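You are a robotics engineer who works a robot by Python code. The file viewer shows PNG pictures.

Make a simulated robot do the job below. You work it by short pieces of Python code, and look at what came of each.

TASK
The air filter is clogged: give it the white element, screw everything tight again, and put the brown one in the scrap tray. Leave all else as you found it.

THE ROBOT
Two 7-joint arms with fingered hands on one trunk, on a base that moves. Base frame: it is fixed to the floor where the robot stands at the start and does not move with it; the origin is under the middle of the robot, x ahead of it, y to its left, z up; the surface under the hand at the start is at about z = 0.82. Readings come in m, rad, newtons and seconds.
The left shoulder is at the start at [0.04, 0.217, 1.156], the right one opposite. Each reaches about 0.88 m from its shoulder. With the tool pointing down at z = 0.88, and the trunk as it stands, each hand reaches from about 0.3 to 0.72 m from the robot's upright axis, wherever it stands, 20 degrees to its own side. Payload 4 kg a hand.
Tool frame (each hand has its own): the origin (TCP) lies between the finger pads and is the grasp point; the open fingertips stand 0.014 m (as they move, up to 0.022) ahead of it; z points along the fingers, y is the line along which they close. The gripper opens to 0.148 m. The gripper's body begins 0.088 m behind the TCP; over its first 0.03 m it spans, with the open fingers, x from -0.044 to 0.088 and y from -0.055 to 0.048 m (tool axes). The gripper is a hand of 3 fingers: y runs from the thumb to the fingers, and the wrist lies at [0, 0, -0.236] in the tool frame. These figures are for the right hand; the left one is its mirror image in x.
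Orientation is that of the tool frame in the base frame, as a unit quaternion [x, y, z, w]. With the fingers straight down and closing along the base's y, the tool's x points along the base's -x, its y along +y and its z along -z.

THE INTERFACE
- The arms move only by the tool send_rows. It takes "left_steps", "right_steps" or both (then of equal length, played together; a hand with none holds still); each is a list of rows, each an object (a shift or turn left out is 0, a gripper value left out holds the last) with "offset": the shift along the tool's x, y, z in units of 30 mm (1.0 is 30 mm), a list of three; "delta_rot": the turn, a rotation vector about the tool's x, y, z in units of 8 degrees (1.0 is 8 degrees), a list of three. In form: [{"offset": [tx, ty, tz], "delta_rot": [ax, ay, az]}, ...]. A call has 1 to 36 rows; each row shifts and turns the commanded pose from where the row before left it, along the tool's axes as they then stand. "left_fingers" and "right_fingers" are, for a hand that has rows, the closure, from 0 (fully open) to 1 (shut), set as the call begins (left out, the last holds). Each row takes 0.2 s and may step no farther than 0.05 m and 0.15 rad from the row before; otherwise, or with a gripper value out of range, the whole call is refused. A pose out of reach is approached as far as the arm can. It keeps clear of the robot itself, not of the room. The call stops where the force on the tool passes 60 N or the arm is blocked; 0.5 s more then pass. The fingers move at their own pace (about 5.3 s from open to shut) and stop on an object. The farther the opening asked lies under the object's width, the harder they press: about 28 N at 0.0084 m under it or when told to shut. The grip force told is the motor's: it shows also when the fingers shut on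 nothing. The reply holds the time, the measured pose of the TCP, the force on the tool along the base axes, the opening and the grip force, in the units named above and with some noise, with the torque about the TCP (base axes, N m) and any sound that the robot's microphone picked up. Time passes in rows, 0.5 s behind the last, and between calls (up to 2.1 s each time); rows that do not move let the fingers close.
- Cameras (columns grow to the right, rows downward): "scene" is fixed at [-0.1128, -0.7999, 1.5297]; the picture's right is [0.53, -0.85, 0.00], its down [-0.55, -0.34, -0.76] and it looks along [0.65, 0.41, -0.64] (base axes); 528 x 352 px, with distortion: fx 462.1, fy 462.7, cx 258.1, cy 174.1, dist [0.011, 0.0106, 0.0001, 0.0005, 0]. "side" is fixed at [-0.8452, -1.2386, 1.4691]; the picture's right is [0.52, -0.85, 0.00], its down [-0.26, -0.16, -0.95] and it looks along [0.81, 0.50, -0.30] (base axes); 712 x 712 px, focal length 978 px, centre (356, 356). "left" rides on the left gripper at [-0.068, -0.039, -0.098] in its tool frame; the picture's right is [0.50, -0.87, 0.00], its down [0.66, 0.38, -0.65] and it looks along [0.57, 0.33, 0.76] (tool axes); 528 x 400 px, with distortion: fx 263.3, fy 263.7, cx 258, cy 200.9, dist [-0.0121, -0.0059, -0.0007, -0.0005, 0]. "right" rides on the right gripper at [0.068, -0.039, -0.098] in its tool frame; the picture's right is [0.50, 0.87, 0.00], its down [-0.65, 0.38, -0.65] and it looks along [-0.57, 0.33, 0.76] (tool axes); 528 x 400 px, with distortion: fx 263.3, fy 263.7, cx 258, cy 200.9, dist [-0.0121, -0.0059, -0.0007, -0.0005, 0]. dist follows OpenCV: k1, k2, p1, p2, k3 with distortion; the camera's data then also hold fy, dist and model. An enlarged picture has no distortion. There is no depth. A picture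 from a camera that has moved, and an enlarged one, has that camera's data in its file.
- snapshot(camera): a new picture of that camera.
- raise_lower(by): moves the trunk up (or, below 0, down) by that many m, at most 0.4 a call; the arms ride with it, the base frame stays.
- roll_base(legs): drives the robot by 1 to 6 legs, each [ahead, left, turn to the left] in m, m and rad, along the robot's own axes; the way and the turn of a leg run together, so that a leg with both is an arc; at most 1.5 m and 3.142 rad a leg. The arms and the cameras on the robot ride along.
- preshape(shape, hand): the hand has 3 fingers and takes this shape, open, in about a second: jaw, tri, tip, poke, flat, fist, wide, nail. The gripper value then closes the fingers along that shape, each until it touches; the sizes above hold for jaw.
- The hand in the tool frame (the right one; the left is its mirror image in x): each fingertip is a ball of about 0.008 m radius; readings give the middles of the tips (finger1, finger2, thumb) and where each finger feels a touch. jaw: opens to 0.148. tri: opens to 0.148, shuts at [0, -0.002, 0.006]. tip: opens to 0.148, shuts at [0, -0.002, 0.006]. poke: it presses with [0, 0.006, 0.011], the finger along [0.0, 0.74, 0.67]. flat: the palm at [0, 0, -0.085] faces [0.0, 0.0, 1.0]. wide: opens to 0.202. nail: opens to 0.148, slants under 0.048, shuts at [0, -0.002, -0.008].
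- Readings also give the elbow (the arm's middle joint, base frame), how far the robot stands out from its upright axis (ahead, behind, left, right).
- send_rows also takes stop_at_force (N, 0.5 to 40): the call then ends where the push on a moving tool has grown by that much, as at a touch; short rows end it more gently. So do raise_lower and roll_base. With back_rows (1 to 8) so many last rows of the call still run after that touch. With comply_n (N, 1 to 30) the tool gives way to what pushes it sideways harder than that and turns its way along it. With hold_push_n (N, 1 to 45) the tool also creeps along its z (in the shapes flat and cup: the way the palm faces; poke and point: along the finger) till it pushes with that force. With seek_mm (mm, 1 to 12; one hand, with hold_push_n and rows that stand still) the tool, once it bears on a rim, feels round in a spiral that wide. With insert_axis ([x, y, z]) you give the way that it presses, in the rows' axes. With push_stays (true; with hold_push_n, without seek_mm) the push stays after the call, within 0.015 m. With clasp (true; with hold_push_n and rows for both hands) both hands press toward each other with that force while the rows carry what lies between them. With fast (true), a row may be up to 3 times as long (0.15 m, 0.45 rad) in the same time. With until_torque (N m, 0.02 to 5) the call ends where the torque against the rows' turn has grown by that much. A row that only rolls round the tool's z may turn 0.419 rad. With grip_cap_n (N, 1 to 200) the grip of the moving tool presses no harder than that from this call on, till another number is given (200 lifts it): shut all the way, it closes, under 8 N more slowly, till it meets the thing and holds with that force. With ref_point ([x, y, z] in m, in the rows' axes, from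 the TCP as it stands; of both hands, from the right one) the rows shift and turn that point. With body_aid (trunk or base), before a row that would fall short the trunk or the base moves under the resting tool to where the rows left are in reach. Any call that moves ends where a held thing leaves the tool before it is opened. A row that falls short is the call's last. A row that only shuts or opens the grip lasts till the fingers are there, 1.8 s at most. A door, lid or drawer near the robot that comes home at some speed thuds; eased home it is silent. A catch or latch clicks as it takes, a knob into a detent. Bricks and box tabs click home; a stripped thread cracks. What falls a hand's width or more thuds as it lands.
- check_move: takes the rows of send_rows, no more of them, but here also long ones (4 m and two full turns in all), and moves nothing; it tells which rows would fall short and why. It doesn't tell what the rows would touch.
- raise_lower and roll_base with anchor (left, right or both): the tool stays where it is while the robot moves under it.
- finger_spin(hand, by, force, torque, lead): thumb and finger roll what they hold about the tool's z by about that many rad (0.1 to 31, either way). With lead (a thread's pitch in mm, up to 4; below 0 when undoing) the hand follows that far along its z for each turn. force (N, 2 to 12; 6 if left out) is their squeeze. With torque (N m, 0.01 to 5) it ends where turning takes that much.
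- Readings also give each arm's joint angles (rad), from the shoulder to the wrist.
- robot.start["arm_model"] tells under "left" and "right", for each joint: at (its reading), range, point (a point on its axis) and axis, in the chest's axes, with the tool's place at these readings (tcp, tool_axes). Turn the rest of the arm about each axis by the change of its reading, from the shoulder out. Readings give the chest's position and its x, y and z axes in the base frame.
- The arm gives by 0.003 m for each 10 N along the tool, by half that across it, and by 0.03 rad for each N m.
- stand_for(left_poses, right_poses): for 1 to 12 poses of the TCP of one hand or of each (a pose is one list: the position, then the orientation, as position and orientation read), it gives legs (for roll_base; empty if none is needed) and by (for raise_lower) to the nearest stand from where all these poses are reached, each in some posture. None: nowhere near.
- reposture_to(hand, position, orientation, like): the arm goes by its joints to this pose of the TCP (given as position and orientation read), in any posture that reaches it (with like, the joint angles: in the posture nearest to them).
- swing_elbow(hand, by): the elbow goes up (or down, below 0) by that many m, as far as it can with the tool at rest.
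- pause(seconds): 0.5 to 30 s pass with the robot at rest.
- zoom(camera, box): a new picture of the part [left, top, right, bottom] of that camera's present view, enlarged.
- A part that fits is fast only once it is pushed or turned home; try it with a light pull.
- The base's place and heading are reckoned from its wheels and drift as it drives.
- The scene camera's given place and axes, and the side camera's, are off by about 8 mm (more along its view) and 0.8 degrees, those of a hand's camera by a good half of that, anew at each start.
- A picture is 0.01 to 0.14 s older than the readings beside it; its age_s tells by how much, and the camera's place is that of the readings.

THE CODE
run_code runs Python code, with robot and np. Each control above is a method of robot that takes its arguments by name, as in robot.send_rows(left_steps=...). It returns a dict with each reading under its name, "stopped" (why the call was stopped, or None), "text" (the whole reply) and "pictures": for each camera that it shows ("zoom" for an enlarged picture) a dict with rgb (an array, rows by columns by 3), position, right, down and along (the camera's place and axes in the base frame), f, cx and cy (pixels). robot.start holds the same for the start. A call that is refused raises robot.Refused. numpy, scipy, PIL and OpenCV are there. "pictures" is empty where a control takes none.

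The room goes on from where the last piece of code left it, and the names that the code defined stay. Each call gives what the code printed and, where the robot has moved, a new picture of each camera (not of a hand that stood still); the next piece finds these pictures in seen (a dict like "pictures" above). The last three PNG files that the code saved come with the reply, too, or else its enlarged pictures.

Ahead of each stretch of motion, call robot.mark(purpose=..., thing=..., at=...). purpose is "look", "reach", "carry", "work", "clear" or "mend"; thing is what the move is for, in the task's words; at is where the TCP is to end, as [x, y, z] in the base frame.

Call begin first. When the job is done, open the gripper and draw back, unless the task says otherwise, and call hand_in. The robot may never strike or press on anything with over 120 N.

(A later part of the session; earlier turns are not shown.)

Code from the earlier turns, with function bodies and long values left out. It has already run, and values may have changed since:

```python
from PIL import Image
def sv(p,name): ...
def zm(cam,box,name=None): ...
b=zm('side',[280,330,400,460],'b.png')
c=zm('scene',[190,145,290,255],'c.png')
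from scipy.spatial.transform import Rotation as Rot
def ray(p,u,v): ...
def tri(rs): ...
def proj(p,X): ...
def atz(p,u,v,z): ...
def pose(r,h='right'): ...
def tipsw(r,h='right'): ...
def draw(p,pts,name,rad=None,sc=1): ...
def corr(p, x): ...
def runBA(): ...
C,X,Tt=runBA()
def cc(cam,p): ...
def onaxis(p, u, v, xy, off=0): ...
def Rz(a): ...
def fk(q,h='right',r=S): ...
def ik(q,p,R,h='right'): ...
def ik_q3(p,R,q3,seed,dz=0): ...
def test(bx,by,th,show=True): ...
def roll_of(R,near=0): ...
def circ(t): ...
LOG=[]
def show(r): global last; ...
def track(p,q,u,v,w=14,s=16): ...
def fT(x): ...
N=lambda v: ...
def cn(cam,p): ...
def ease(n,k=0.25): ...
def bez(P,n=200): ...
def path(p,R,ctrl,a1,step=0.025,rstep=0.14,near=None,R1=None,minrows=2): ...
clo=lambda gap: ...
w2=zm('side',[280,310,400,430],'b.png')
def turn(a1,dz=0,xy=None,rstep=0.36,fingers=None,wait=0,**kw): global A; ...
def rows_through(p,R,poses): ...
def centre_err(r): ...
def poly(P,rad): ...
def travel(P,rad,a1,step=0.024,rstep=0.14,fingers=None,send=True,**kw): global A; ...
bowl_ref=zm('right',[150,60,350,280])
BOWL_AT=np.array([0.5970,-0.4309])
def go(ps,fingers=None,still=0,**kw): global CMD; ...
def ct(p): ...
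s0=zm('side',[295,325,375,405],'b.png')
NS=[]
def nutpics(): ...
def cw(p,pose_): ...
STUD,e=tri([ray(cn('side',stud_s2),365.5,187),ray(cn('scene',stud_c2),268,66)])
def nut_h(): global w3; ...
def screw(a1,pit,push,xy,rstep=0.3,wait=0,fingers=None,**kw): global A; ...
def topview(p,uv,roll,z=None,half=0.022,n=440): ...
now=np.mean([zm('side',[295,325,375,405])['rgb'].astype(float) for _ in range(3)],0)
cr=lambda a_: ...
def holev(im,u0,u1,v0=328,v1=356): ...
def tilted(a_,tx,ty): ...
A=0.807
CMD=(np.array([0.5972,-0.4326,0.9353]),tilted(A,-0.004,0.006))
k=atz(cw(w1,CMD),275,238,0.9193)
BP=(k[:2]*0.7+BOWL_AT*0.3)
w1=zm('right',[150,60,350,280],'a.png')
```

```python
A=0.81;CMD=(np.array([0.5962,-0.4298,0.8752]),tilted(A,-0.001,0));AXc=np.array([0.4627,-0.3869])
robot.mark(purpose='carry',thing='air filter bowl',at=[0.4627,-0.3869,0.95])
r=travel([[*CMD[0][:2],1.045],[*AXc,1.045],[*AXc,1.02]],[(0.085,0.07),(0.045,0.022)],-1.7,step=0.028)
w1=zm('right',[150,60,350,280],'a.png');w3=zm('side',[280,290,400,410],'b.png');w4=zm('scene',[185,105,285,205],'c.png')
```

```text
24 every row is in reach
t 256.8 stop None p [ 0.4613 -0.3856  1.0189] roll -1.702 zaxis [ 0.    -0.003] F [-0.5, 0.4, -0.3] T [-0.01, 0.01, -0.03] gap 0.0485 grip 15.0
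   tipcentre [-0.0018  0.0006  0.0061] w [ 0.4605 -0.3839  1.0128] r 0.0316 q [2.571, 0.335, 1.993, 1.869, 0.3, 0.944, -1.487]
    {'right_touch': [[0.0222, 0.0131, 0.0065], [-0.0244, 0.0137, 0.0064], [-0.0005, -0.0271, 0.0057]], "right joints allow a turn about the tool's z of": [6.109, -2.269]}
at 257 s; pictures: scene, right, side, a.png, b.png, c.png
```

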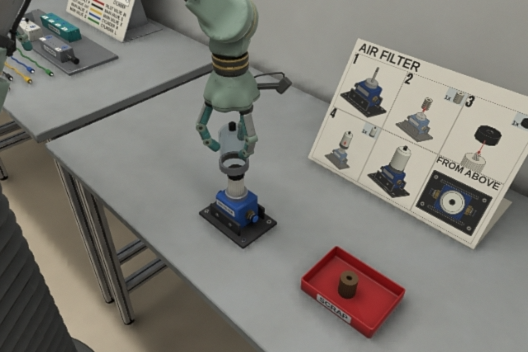

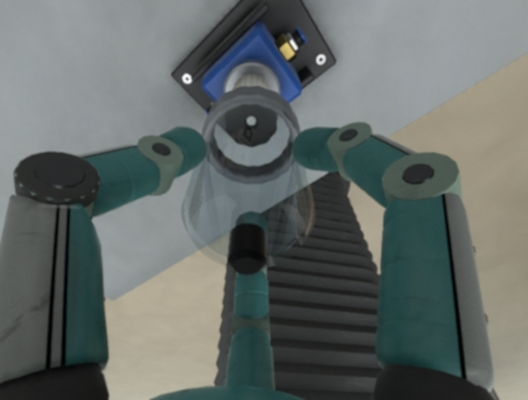

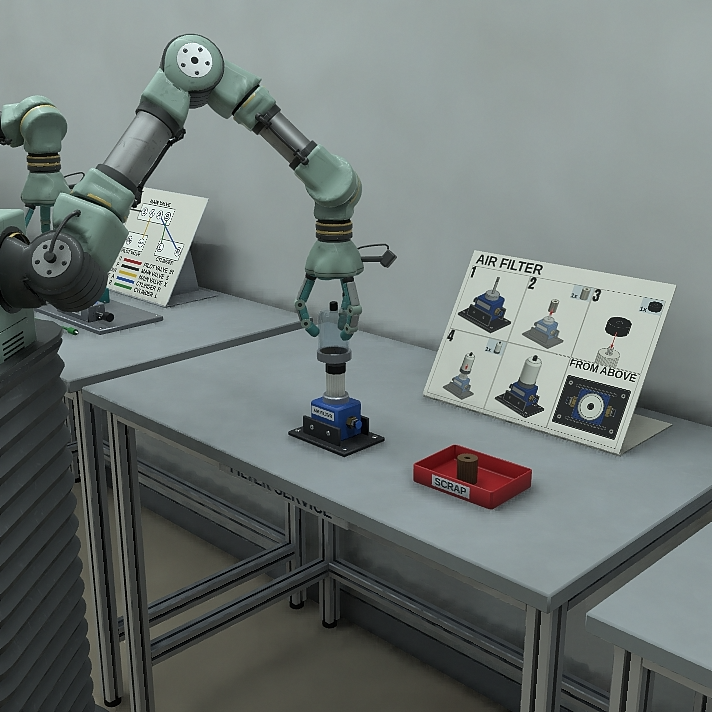

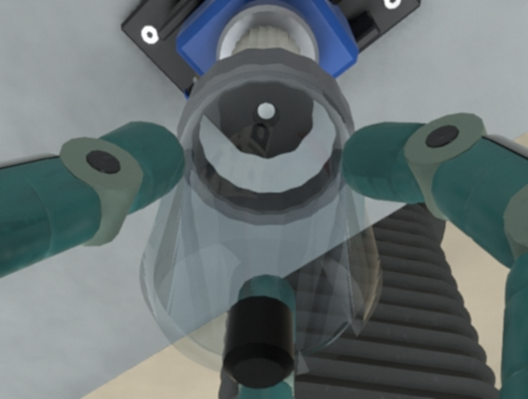

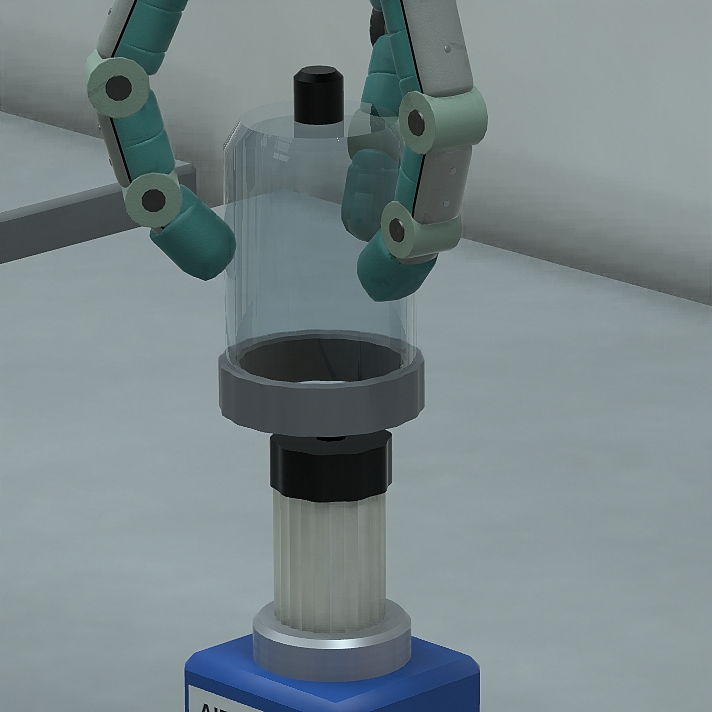

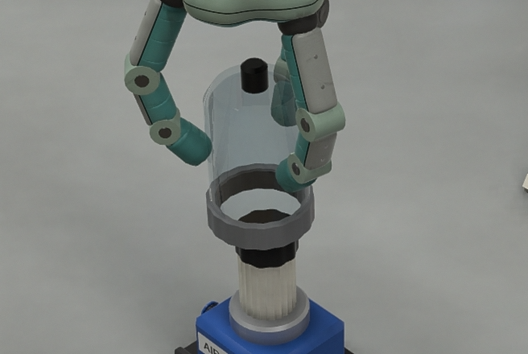

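```python
ring,e=tri([ray(cn('side',w3),322,383.5),ray(cn('scene',w4),260.5,206)]);kn,e2=tri([ray(cn('side',w3),318.5,70.5),ray(cn('scene',w4),253.5,65)])
print(ring,e,kn,e2,STUD)
d=np.clip(STUD[:2]-ring[:2],-.004,.004);print(d)
xy=CMD[0][:2]+d
r=go([([*(CMD[0][:2]+d*f),z],Rz(A)) for f,z in((.5,1.017),(.9,1.011),(1,1.002),(1,.991),(1,.980),(1,.971),(1,.965),(1,.962))])
w1=zm('right',[150,60,350,280],'a.png');w3=zm('side',[280,310,400,430],'b.png');w4=zm('scene',[185,130,285,230],'c.png')
```

```text
[ 0.4642 -0.3845  0.9706] [np.float64(0.00010813435191981078), np.float64(0.00010813435191975955)] [ 0.4621 -0.3852  1.0629] [np.float64(0.00022118935492523192), np.float64(0.00022118935492524035)] [ 0.4653 -0.3868  0.9509]
[ 0.0011 -0.0023]
t 258.8 stop None p [ 0.4637 -0.3872  0.9606] roll -1.702 zaxis [ 0.    -0.003] F [0.1, 0.6, -1.0] T [0.0, 0.0, -0.02] gap 0.0485 grip 15.1
   tipcentre [-0.0006  0.0006  0.0056] w [ 0.4631 -0.3867  0.955 ] r 0.0316 q [2.506, 0.433, 2.075, 1.899, 0.415, 0.77, -1.487]
    {'right_touch': [[0.0222, 0.0129, 0.0058], [-0.0241, 0.0144, 0.006], [-0.0009, -0.0273, 0.0065]], "right joints allow a turn about the tool's z of": [6.109, -2.443]}
at 259 s; pictures: scene, right, side, a.png, b.png, c.png
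```

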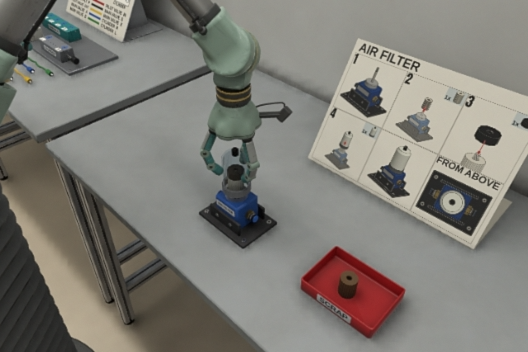

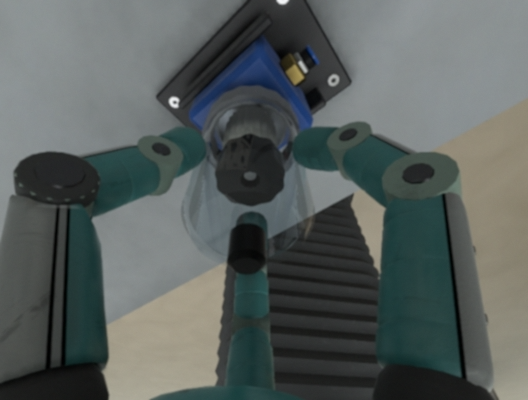

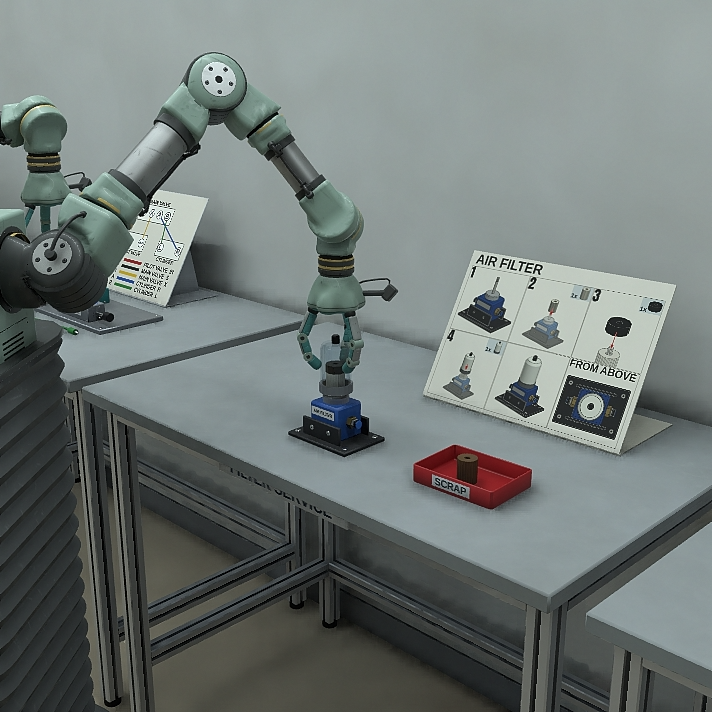

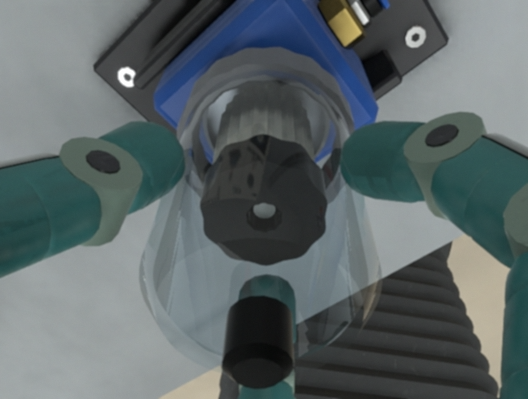

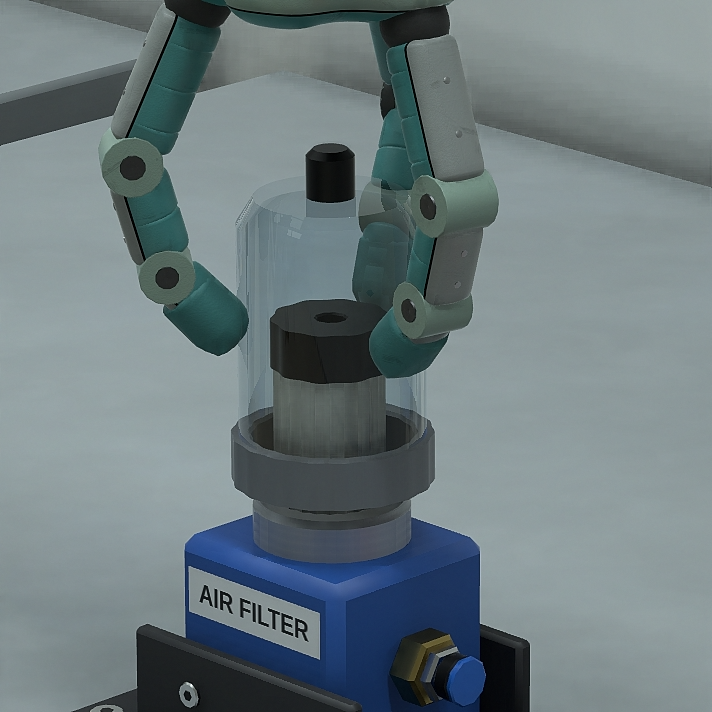

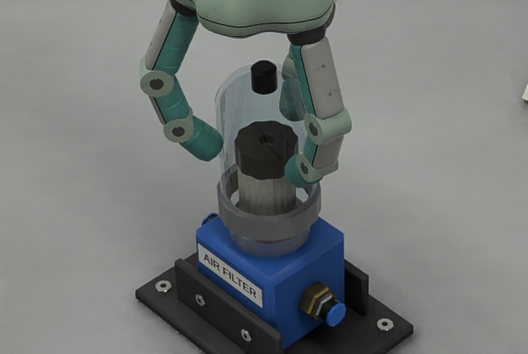

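```python
kn,e2=tri([ray(cn('side',w3),330,148),ray(cn('scene',w4),264,66.5)]);print('knob',kn,e2)
fr,e=tri([ray(cn('side',w3),333,511),ray(cn('scene',w4),270,243)]);u=np.array([.848,.53,0]);print('ring',fr+0.0291*u,e)
fr0,e=tri([ray(cn('side',b),333,416),ray(cn('scene',c),254,192)]);print('ring at start',fr0+0.0291*u,e,'knob at start',N(X['knob']))
W=ct(w1);cdir=np.array([.866,-.5,0])
print('tool: knob',atz(W,258,364,-0.0445),'ring',atz(W,266,47,0.055)-0.0291*cdir,'nut',atz(W,264,217,0.005))
W=ct(bowl_ref);print('ref: knob',atz(W,260,351,-0.043),'ring',atz(W,265,40,0.0565)-0.0291*cdir,'nut',atz(W,263,227,-0.0015))
```

```text
knob [ 0.4652 -0.3871  1.0053] [np.float64(0.00010236568174397295), np.float64(0.00010236568174397651)]
ring [ 0.4637 -0.3891  0.9078] [np.float64(0.0007582713192835508), np.float64(0.0007582713192836278)]
ring at start [ 0.4657 -0.3874  0.8893] [np.float64(0.0010027086923280009), np.float64(0.0010027086923279354)] knob at start [ 0.465  -0.3871  0.9868]
tool: knob [ 0.0008 -0.0003 -0.0445] ring [-0.0022  0.0016  0.055 ] nut [-0.0014  0.001   0.005 ]
ref: knob [ 0.0027 -0.001  -0.043 ] ring [-0.0009  0.0005  0.0565] nut [-0.0001  0.0001 -0.0015]
at 259 s; pictures: none, as the robot has not moved
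```

```python
xy=CMD[0][:2]+[0.0002,0.0002]
r=go([([*xy,z],Rz(A)) for z in np.arange(0.960,0.9435,-0.002)],stop_at_force=3)
def bowl_h():
    global w3
    w3=zm('side',[280,310,400,430],'b.png');v=track(w2,w3,330,220,22,45)
    return round(float(v[0]),1),round(float(220-v[1])*0.2945,2)
print('bowl u, mm above seat',bowl_h());w1=zm('right',[150,60,350,280],'a.png')
```

```text
t 260.9 stop stopped in row 8 (right hand): the force on the tool changed by as much as was asked; the commanded pose now lies on the row's line, as far along as the tool got p [ 0.4635 -0.3873  0.9504] roll -1.702 zaxis [ 0.002 -0.001] F [-0.6, 0.2, -0.4] T [0.07, 0.0, -0.03] gap 0.0485 grip 15.0
   tipcentre [-0.0008  0.0009  0.0058] w [ 0.4625 -0.3867  0.9446] r 0.0319 q [2.494, 0.454, 2.094, 1.902, 0.436, 0.735, -1.487]
    {'right_touch': [[0.0223, 0.0136, 0.0049], [-0.0234, 0.0139, 0.0061], [-0.0008, -0.0261, 0.0061]], "right joints allow a turn about the tool's z of": [6.109, -2.618], 'stopped in row 8 (right hand)': "the force on the tool changed by as much as was asked; the commanded pose now lies on the row's line, as far along as the tool got"}
bowl u, mm above seat (329.9, 5.96)
at 261 s; pictures: scene, right, side, b.png, a.png
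```

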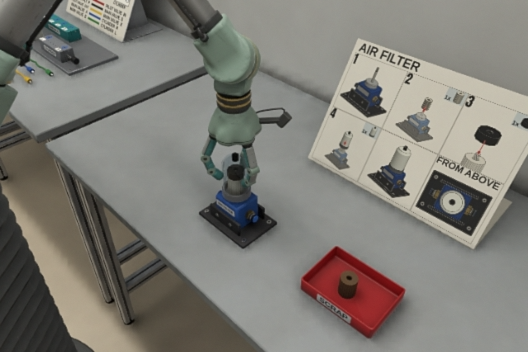

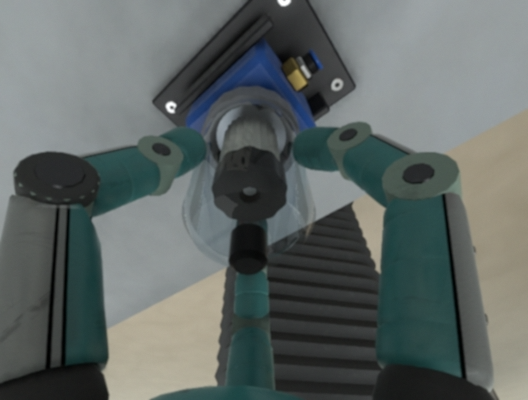

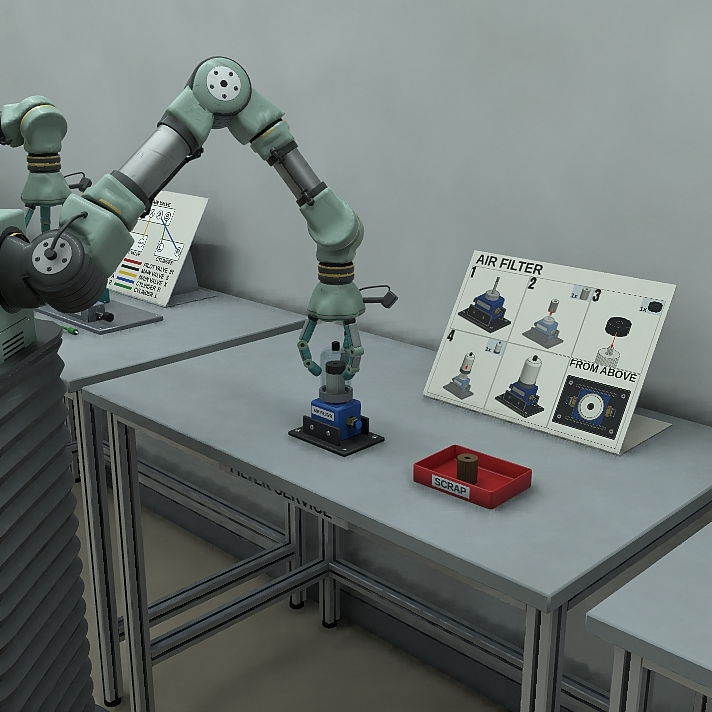

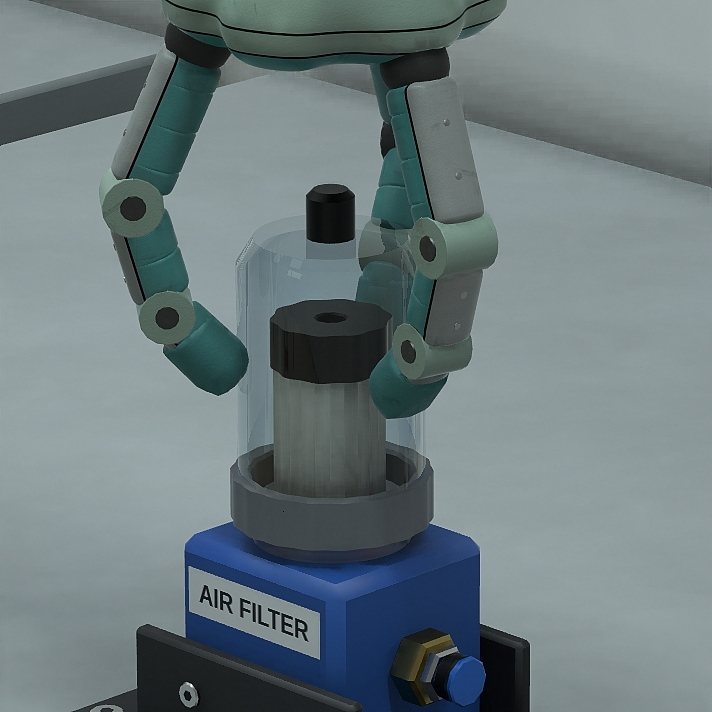

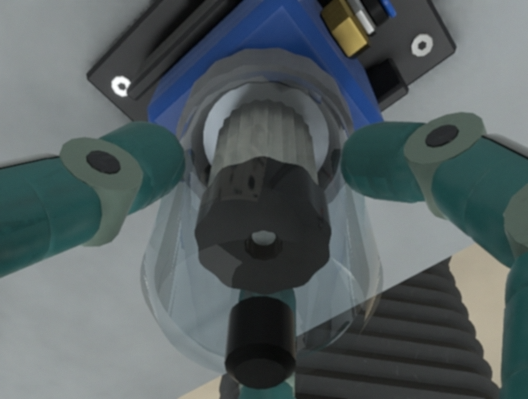

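```python
CMD=(np.array([0.4635,-0.3872,0.9493]),CMD[1]);AXc=np.array([0.4628,-0.3868])
robot.mark(purpose='work',thing='air filter bowl (screw tight)',at=[0.4628,-0.3868,0.943])
r=screw(3.5,0.002,0.002,AXc,rstep=0.28,until_torque=0.3,still=2)
print('bowl u, mm above seat',bowl_h());w1=zm('right',[150,60,350,280],'a.png')
```

```text
t 266.9 stop None p [ 0.4642 -0.3879  0.9486] roll -2.790 zaxis [0.002 0.002] F [0.9, 1.6, 3.4] T [0.05, 0.02, 0.0] gap 0.0493 grip 14.8
   tipcentre [-0.0013 -0.0007  0.0054] w [ 0.4632 -0.3868  0.9432] r 0.0318 q [1.477, 0.276, 1.398, 1.904, 0.794, 2.244, 2.522]
    {'right_mean force': [0.96, 1.89, 3.94], 'right_touch': [[0.022, 0.0117, 0.0058], [-0.0238, 0.0121, 0.0057], [-0.0002, -0.027, 0.006]], "right joints allow a turn about the tool's z of": [0.873, -6.283]}
bowl u, mm above seat (329.9, 4.34)
at 267 s; pictures: scene, right, side, b.png, a.png
```

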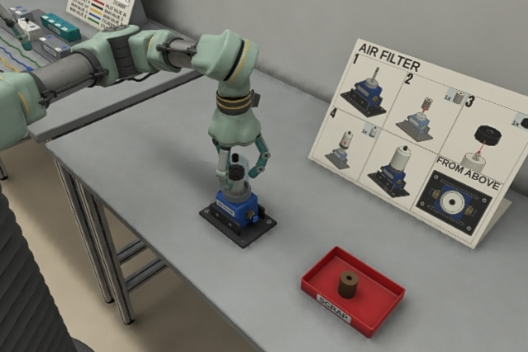

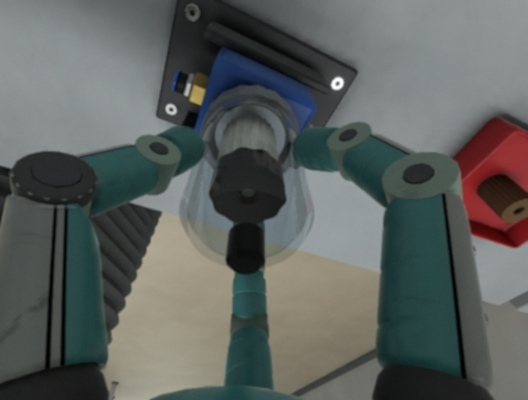

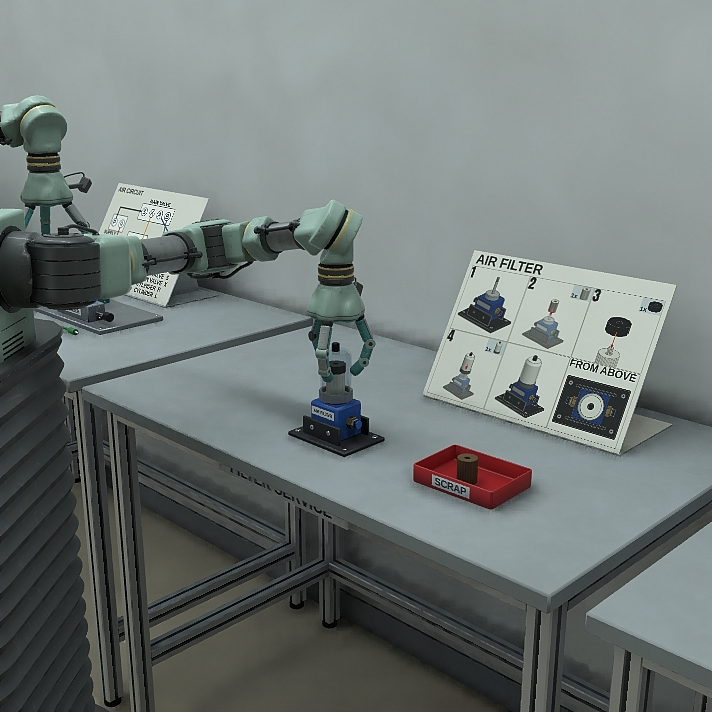

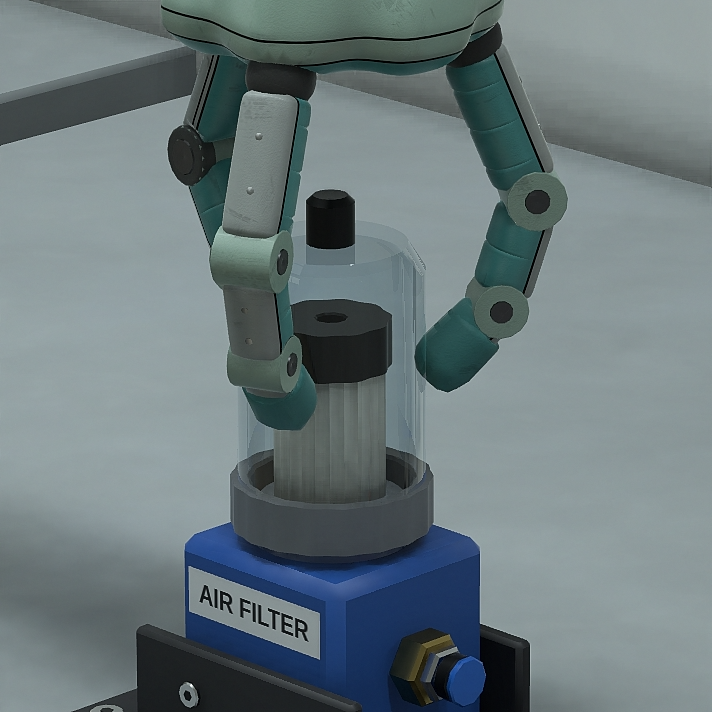

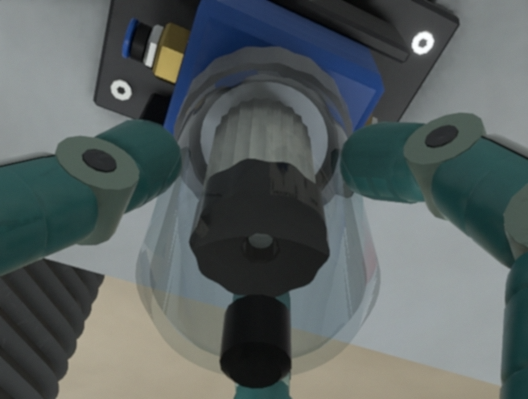

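```python
push=0.0015
for i in range(2):
    r=turn(-1.7,push,CMD[0][:2]+0.5*centre_err(last),fingers=clo(0.066),wait=2,rstep=0.4);push=0
    r=screw(3.3,0.002,0,CMD[0][:2],rstep=0.36,wait=3,fingers=1.0,until_torque=0.3,still=2)
    print('bowl u, mm above seat',bowl_h())
    if r['stopped']:break
if not r['stopped']:
    r=turn(-1.7,0,CMD[0][:2]+0.4*centre_err(last),fingers=clo(0.066),wait=2,rstep=0.4)
    print('bowl u, mm above seat',bowl_h())
```

```text
t 273.1 stop None p [ 0.4643 -0.3874  0.9482] roll -1.708 zaxis [0. 0.] F [0.7, -0.7, 0.0] T [-0.02, -0.01, -0.04] gap 0.0655 grip 0.1
   tipcentre [ 0.0002 -0.0002  0.0058] w [ 0.4645 -0.3876  0.9424] r 0.0408 q [2.485, 0.454, 2.094, 1.906, 0.463, 0.733, -1.513]
    {"right joints allow a turn about the tool's z of": [6.109, -2.618]}
t 278.6 stop None p [ 0.4644 -0.3868  0.9462] roll -2.981 zaxis [-0.002  0.   ] F [-2.5, 3.6, 2.2] T [0.09, 0.0, 0.04] gap 0.0484 grip 14.4
   tipcentre [-0.0009  0.0007  0.0058] w [ 0.4633 -0.3874  0.9404] r 0.0318 q [1.484, 0.269, 1.408, 1.901, 0.808, 2.215, 2.361]
    {'right_mean force': [-2.96, 3.25, 1.74], 'right_touch': [[0.022, 0.0139, 0.0045], [-0.0247, 0.0127, 0.0056], [0.0002, -0.0261, 0.0062]], "right joints allow a turn about the tool's z of": [1.047, -6.283]}
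bowl u, mm above seat (332.2, 2.68)
t 284.2 stop None p [ 0.4618 -0.3887  0.9459] roll -1.708 zaxis [ 0.002 -0.001] F [0.2, 0.0, 0.2] T [-0.02, 0.01, -0.06] gap 0.0653 grip 0.0
   tipcentre [-0.0008 -0.0009  0.0058] w [ 0.4626 -0.3878  0.9401] r 0.0408 q [2.466, 0.447, 2.08, 1.906, 0.497, 0.75, -1.555]
    {"right joints allow a turn about the tool's z of": [6.109, -2.618]}
t 289.7 stop None p [ 0.4641 -0.387   0.9446] roll -2.987 zaxis [-0.002  0.   ] F [1.8, 1.8, -0.9] T [0.04, -0.01, 0.04] gap 0.0478 grip 15.2
   tipcentre [-0.0009  0.0002  0.0062] w [ 0.4631 -0.3871  0.9384] r 0.0317 q [1.473, 0.272, 1.405, 1.904, 0.801, 2.236, 2.335]
    {'right_mean force': [0.75, 1.79, 0.11], 'right_touch': [[0.0224, 0.0127, 0.0062], [-0.024, 0.0135, 0.0063], [-0.0001, -0.0268, 0.0055]], "right joints allow a turn about the tool's z of": [1.047, -6.283]}
bowl u, mm above seat (332.3, 1.08)
t 294.9 stop None p [ 0.463  -0.3881  0.9445] roll -1.710 zaxis [0.003 0.   ] F [1.0, 0.0, 0.2] T [0.03, 0.0, 0.0] gap 0.0655 grip 0.1
   tipcentre [-0.0005  0.      0.0062] w [ 0.4629 -0.3876  0.9383] r 0.0411 q [2.457, 0.447, 2.08, 1.906, 0.513, 0.75, -1.571]
    {"right joints allow a turn about the tool's z of": [6.109, -2.618]}
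bowl u, mm above seat (329.9, 1.16)
at 295 s; pictures: scene, right, side, b.png
```

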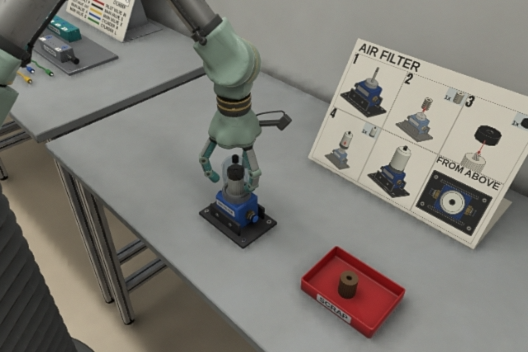

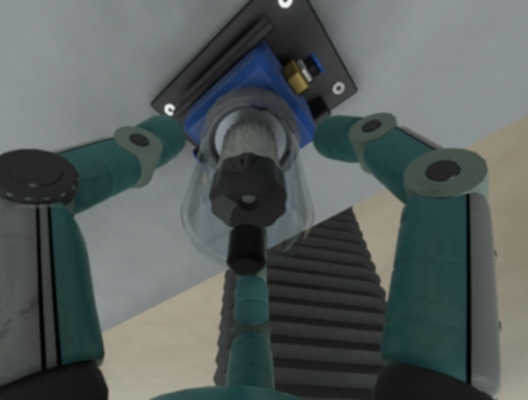

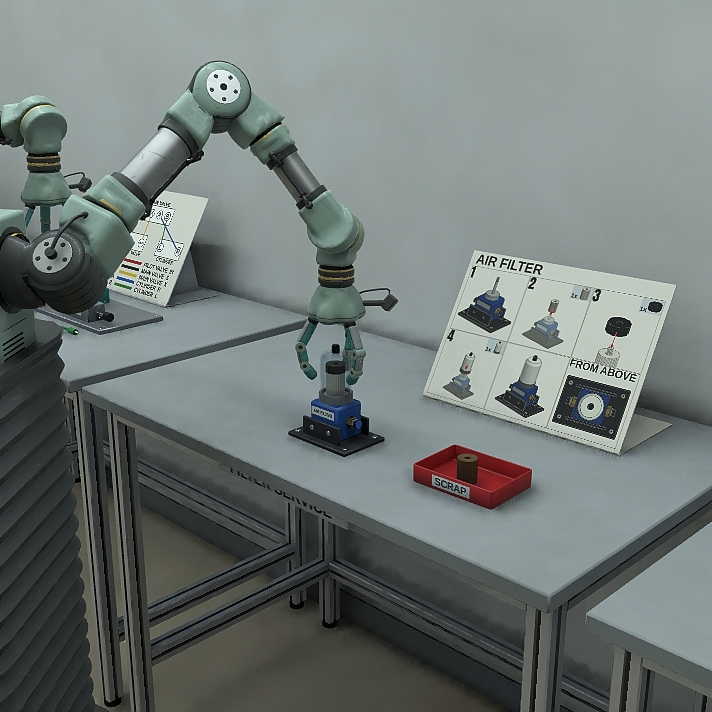

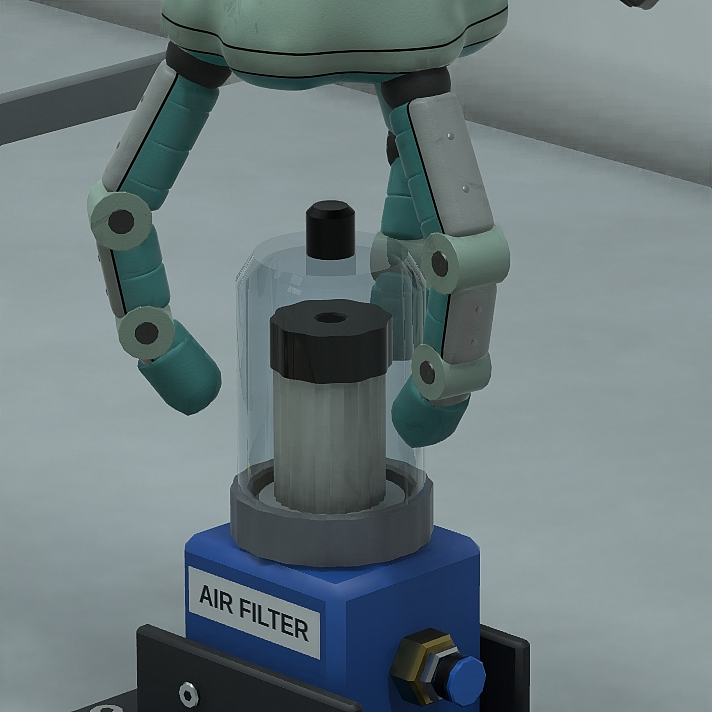

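```python
r=screw(1.35,0.002,0,CMD[0][:2],rstep=0.3,wait=3,fingers=1.0,until_torque=0.4,grip_cap_n=28)
if not r['stopped']:
    p_=CMD[0].copy();a0=A
    r=go([(p_-[0,0,x/6.283*0.002],Rz(a0+x)) for x in np.arange(0.05,1.61,0.05)],until_torque=0.55);A=roll_of(CMD[1],a0+.7)
print(A,'bowl u, mm above seat',bowl_h());w1=zm('right',[150,60,350,280],'a.png')
```

```text
t 299.7 stop None p [ 0.4613 -0.3855  0.9422] roll 1.345 zaxis [-0.003 -0.   ] F [-5.9, 4.8, 0.4] T [-0.03, 0.03, 0.07] gap 0.0475 grip 27.9
   tipcentre [-0.0013  0.0007  0.0057] w [ 0.4622 -0.3867  0.9365] r 0.0310 q [1.798, 0.255, 1.646, 1.911, 0.913, 1.646, 0.714]
    {'right_touch': [[0.0219, 0.0121, 0.005], [-0.0245, 0.0137, 0.0057], [-0.0011, -0.0258, 0.0044]], "right joints allow a turn about the tool's z of": [2.967, -5.585]}
t 304.0 stop stopped in row 15 (right hand): the torque grew by the amount asked; the commanded pose is now the measured one p [ 0.4644 -0.3868  0.9436] roll 1.998 zaxis [-0.002 -0.001] F [-3.1, 0.6, 0.4] T [0.08, 0.05, 0.55] gap 0.0476 grip 27.6
   tipcentre [-0.0005 -0.0005  0.0057] w [ 0.4638 -0.387   0.9379] r 0.0307 q [1.684, 0.248, 1.56, 1.906, 0.894, 1.836, 1.271]
    {'right_touch': [[0.0221, 0.0112, 0.0047], [-0.0235, 0.0144, 0.005], [-0.0005, -0.0269, 0.0056]], "right joints allow a turn about the tool's z of": [2.269, -6.283], 'stopped in row 15 (right hand)': 'the torque grew by the amount asked; the commanded pose is now the measured one'}
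1.9983159306975173 bowl u, mm above seat (329.6, -0.02)
at 304 s; pictures: scene, right, side, b.png, a.png
```

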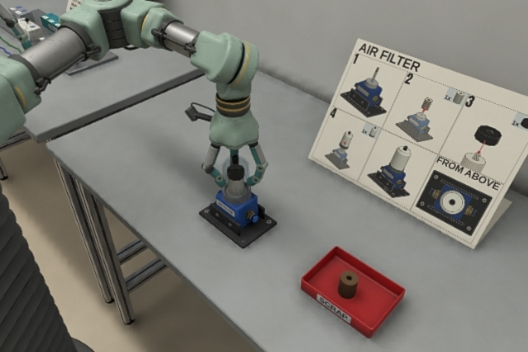

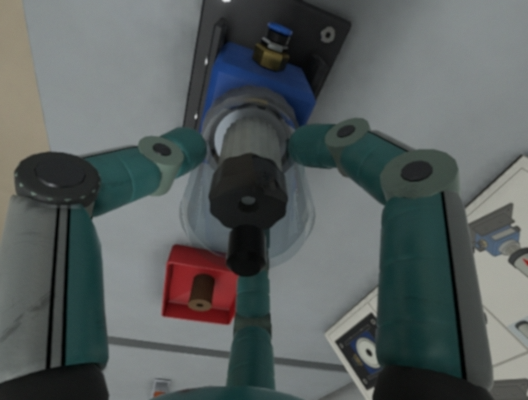

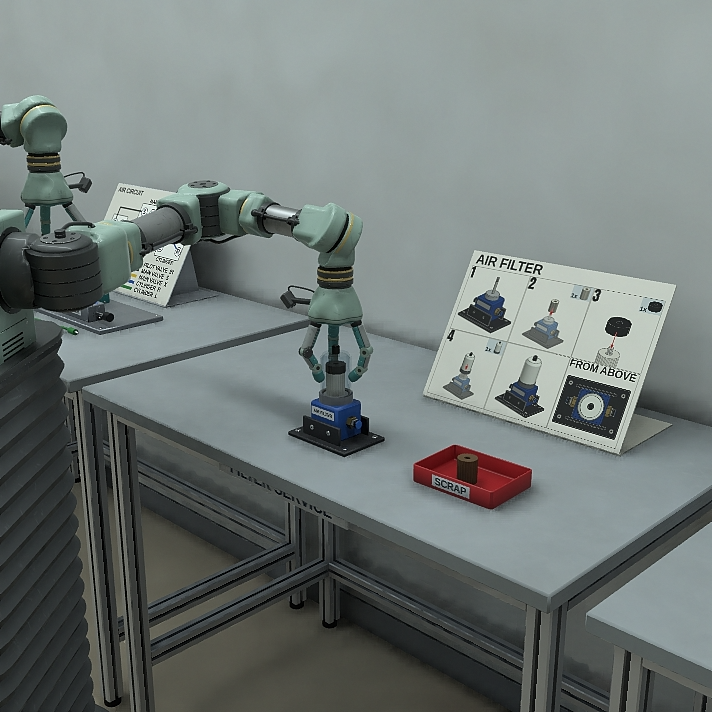

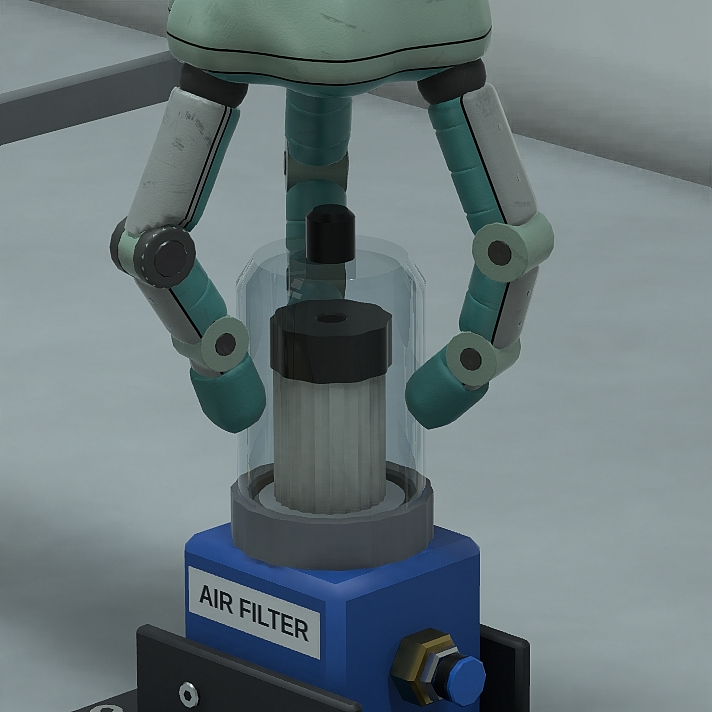

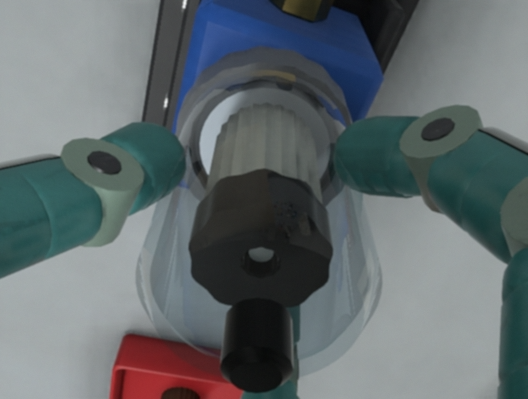

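```python
CMD=(np.array([0.4630,-0.3865,0.943]),Rz(A))
p_=CMD[0].copy();a0=A
r=go([(p_,Rz(a0+x)) for x in np.arange(0.025,0.21,0.025)],until_torque=0.25);A=roll_of(CMD[1],a0+.1)
print(A,'bowl u, mm above seat',bowl_h());w1=zm('right',[150,60,350,280],'a.png')
print([ (x['clock'],k,v) for x in LOG for k,v in x.items() if 'sound' in k.lower() or 'hear' in k.lower() or 'micro' in k.lower()])
print([ (x['clock'],l) for x in LOG for l in x['text'].split('\n') if any(w in l.lower() for w in('sound','crack','thud','click','heard'))])
```

```text
t 305.1 stop stopped in row 3 (right hand): the torque grew by the amount asked; the commanded pose is now the measured one p [ 0.4643 -0.3867  0.9436] roll 2.008 zaxis [-0.004 -0.   ] F [-1.7, 1.5, 0.0] T [0.03, 0.0, 0.76] gap 0.0479 grip 28.4
   tipcentre [-0.0005 -0.0005  0.0056] w [ 0.4636 -0.3869  0.938 ] r 0.0307 q [1.682, 0.25, 1.559, 1.906, 0.89, 1.841, 1.276]
    {'right_touch': [[0.0228, 0.0125, 0.0052], [-0.0239, 0.014, 0.0047], [-0.0004, -0.0273, 0.0061]], "right joints allow a turn about the tool's z of": [2.269, -6.283], 'stopped in row 3 (right hand)': 'the torque grew by the amount asked; the commanded pose is now the measured one'}
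2.008283148491511 bowl u, mm above seat (329.6, -0.03)
[]
[]
at 305 s; pictures: scene, side, b.png, a.png
```

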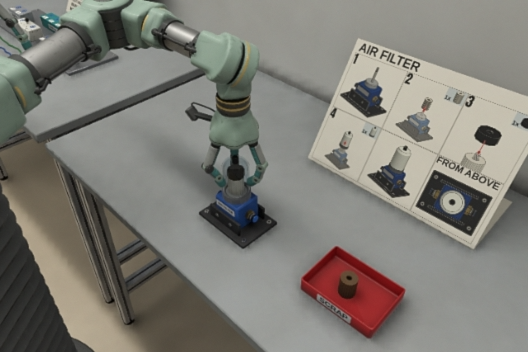

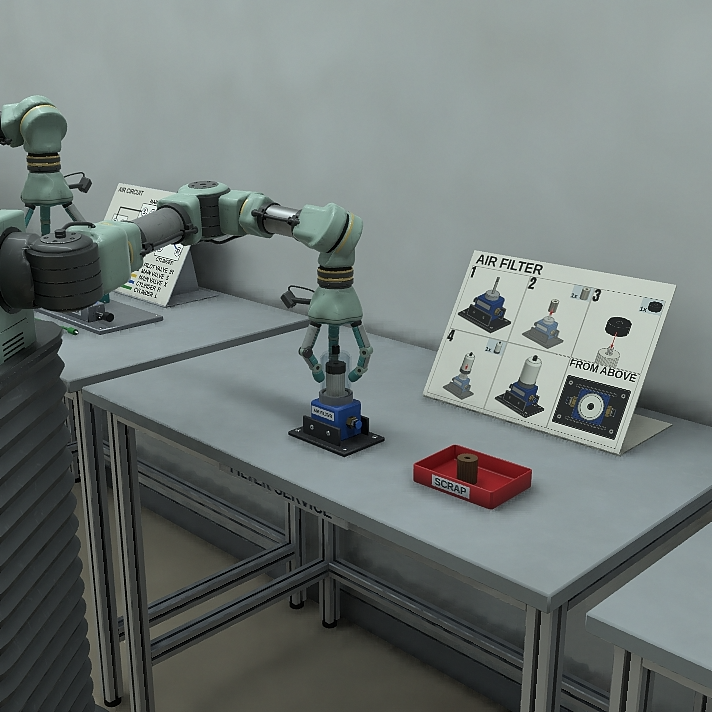

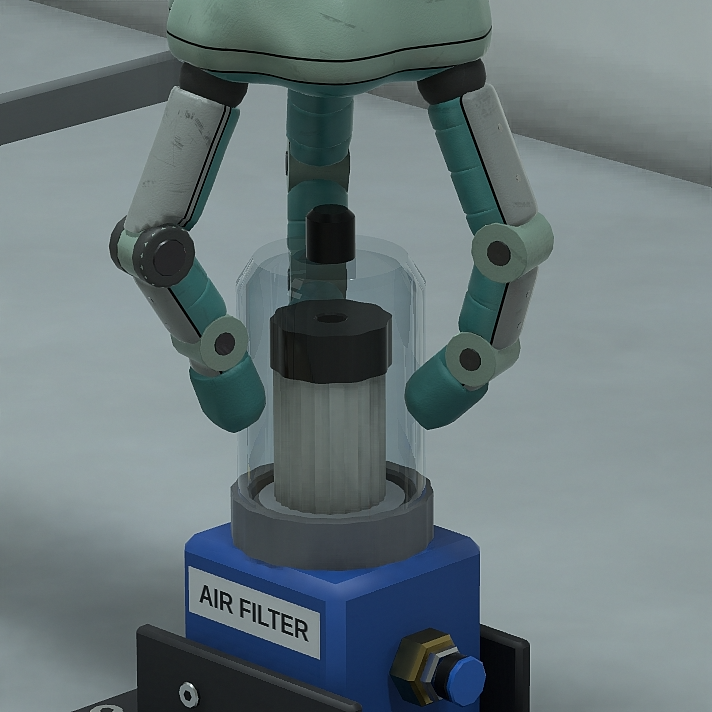

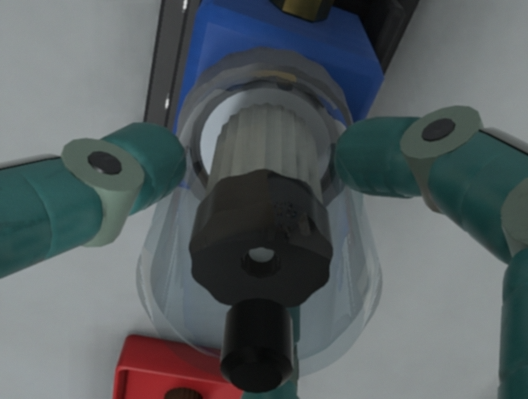

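```python
robot.mark(purpose='clear',thing='air filter bowl',at=[0.43,-0.43,1.10])
r=travel([[*CMD[0][:2],1.07],[0.43,-0.43,1.10]],[(0.05,0.05)],A,fingers=0.0,wait=3,step=0.022)
print('bowl u, mm above seat',bowl_h())
zm('side',[280,330,400,460],'b.png');zm('scene',[280,220,430,340],'c.png')
```

```text
12 every row is in reach
t 309.9 stop None p [ 0.4294 -0.4301  1.0997] roll 2.029 zaxis [-0.004 -0.   ] F [-0.1, 0.1, 0.1] T [-0.01, -0.03, 0.02] gap 0.1479 grip 0.1
   tipcentre [-0.0004  0.0001  0.0054] w [ 0.4293 -0.4305  1.0943] r 0.0819 q [2.073, 0.319, 1.302, 1.744, 0.466, 1.92, 1.283]
    {"right joints allow a turn about the tool's z of": [2.443, -5.585]}
bowl u, mm above seat (330.0, -0.01)
at 310 s; pictures: scene, right, side, b.png, c.png
```

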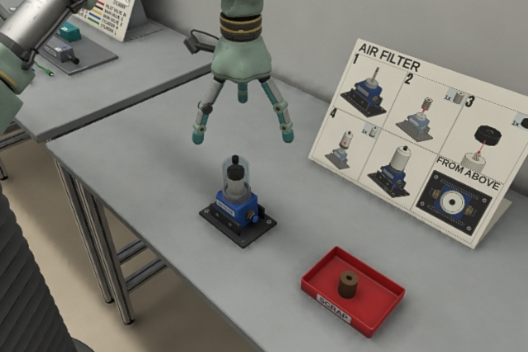

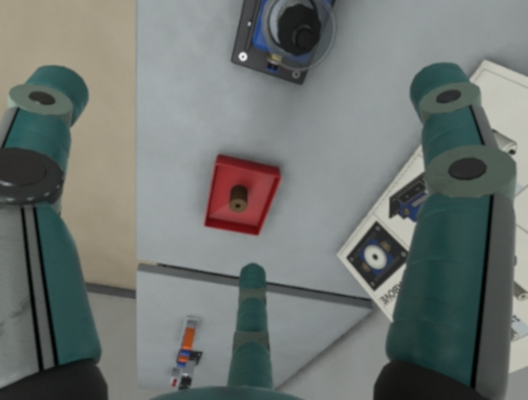

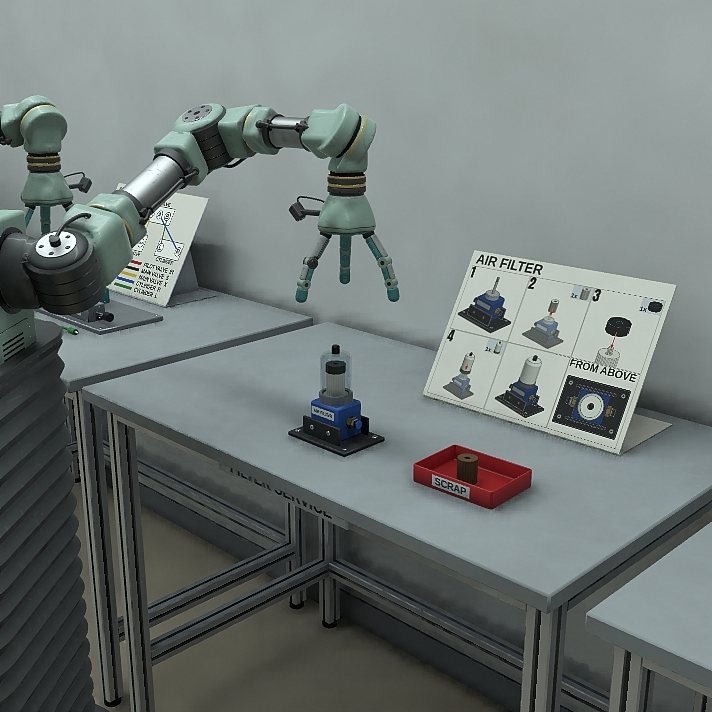

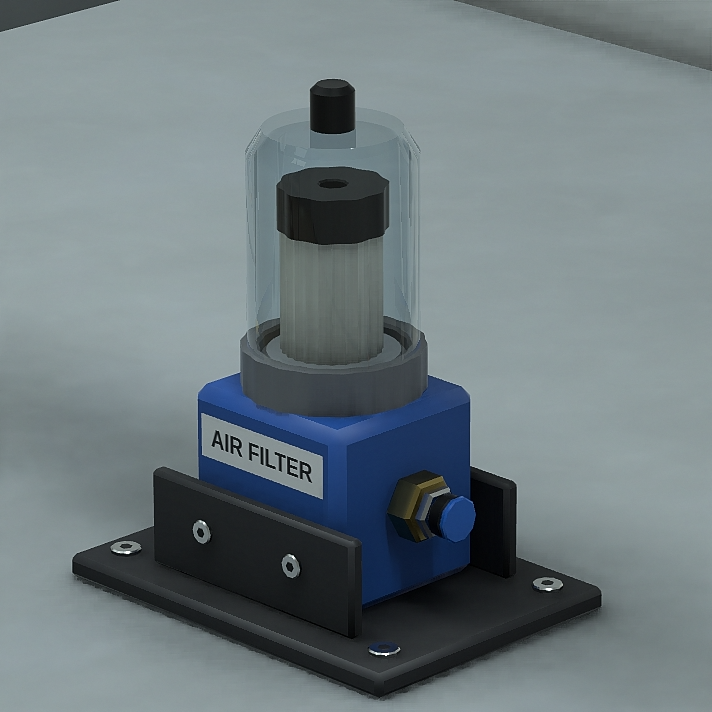

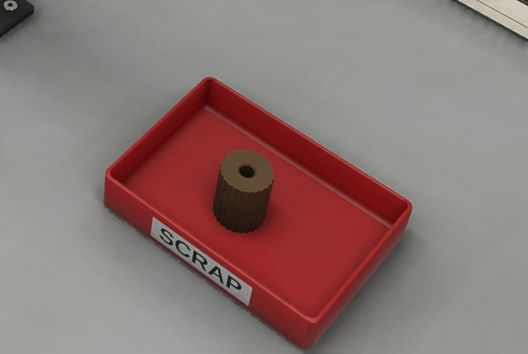

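Request:
hand_in()

```text
Handed in.
```

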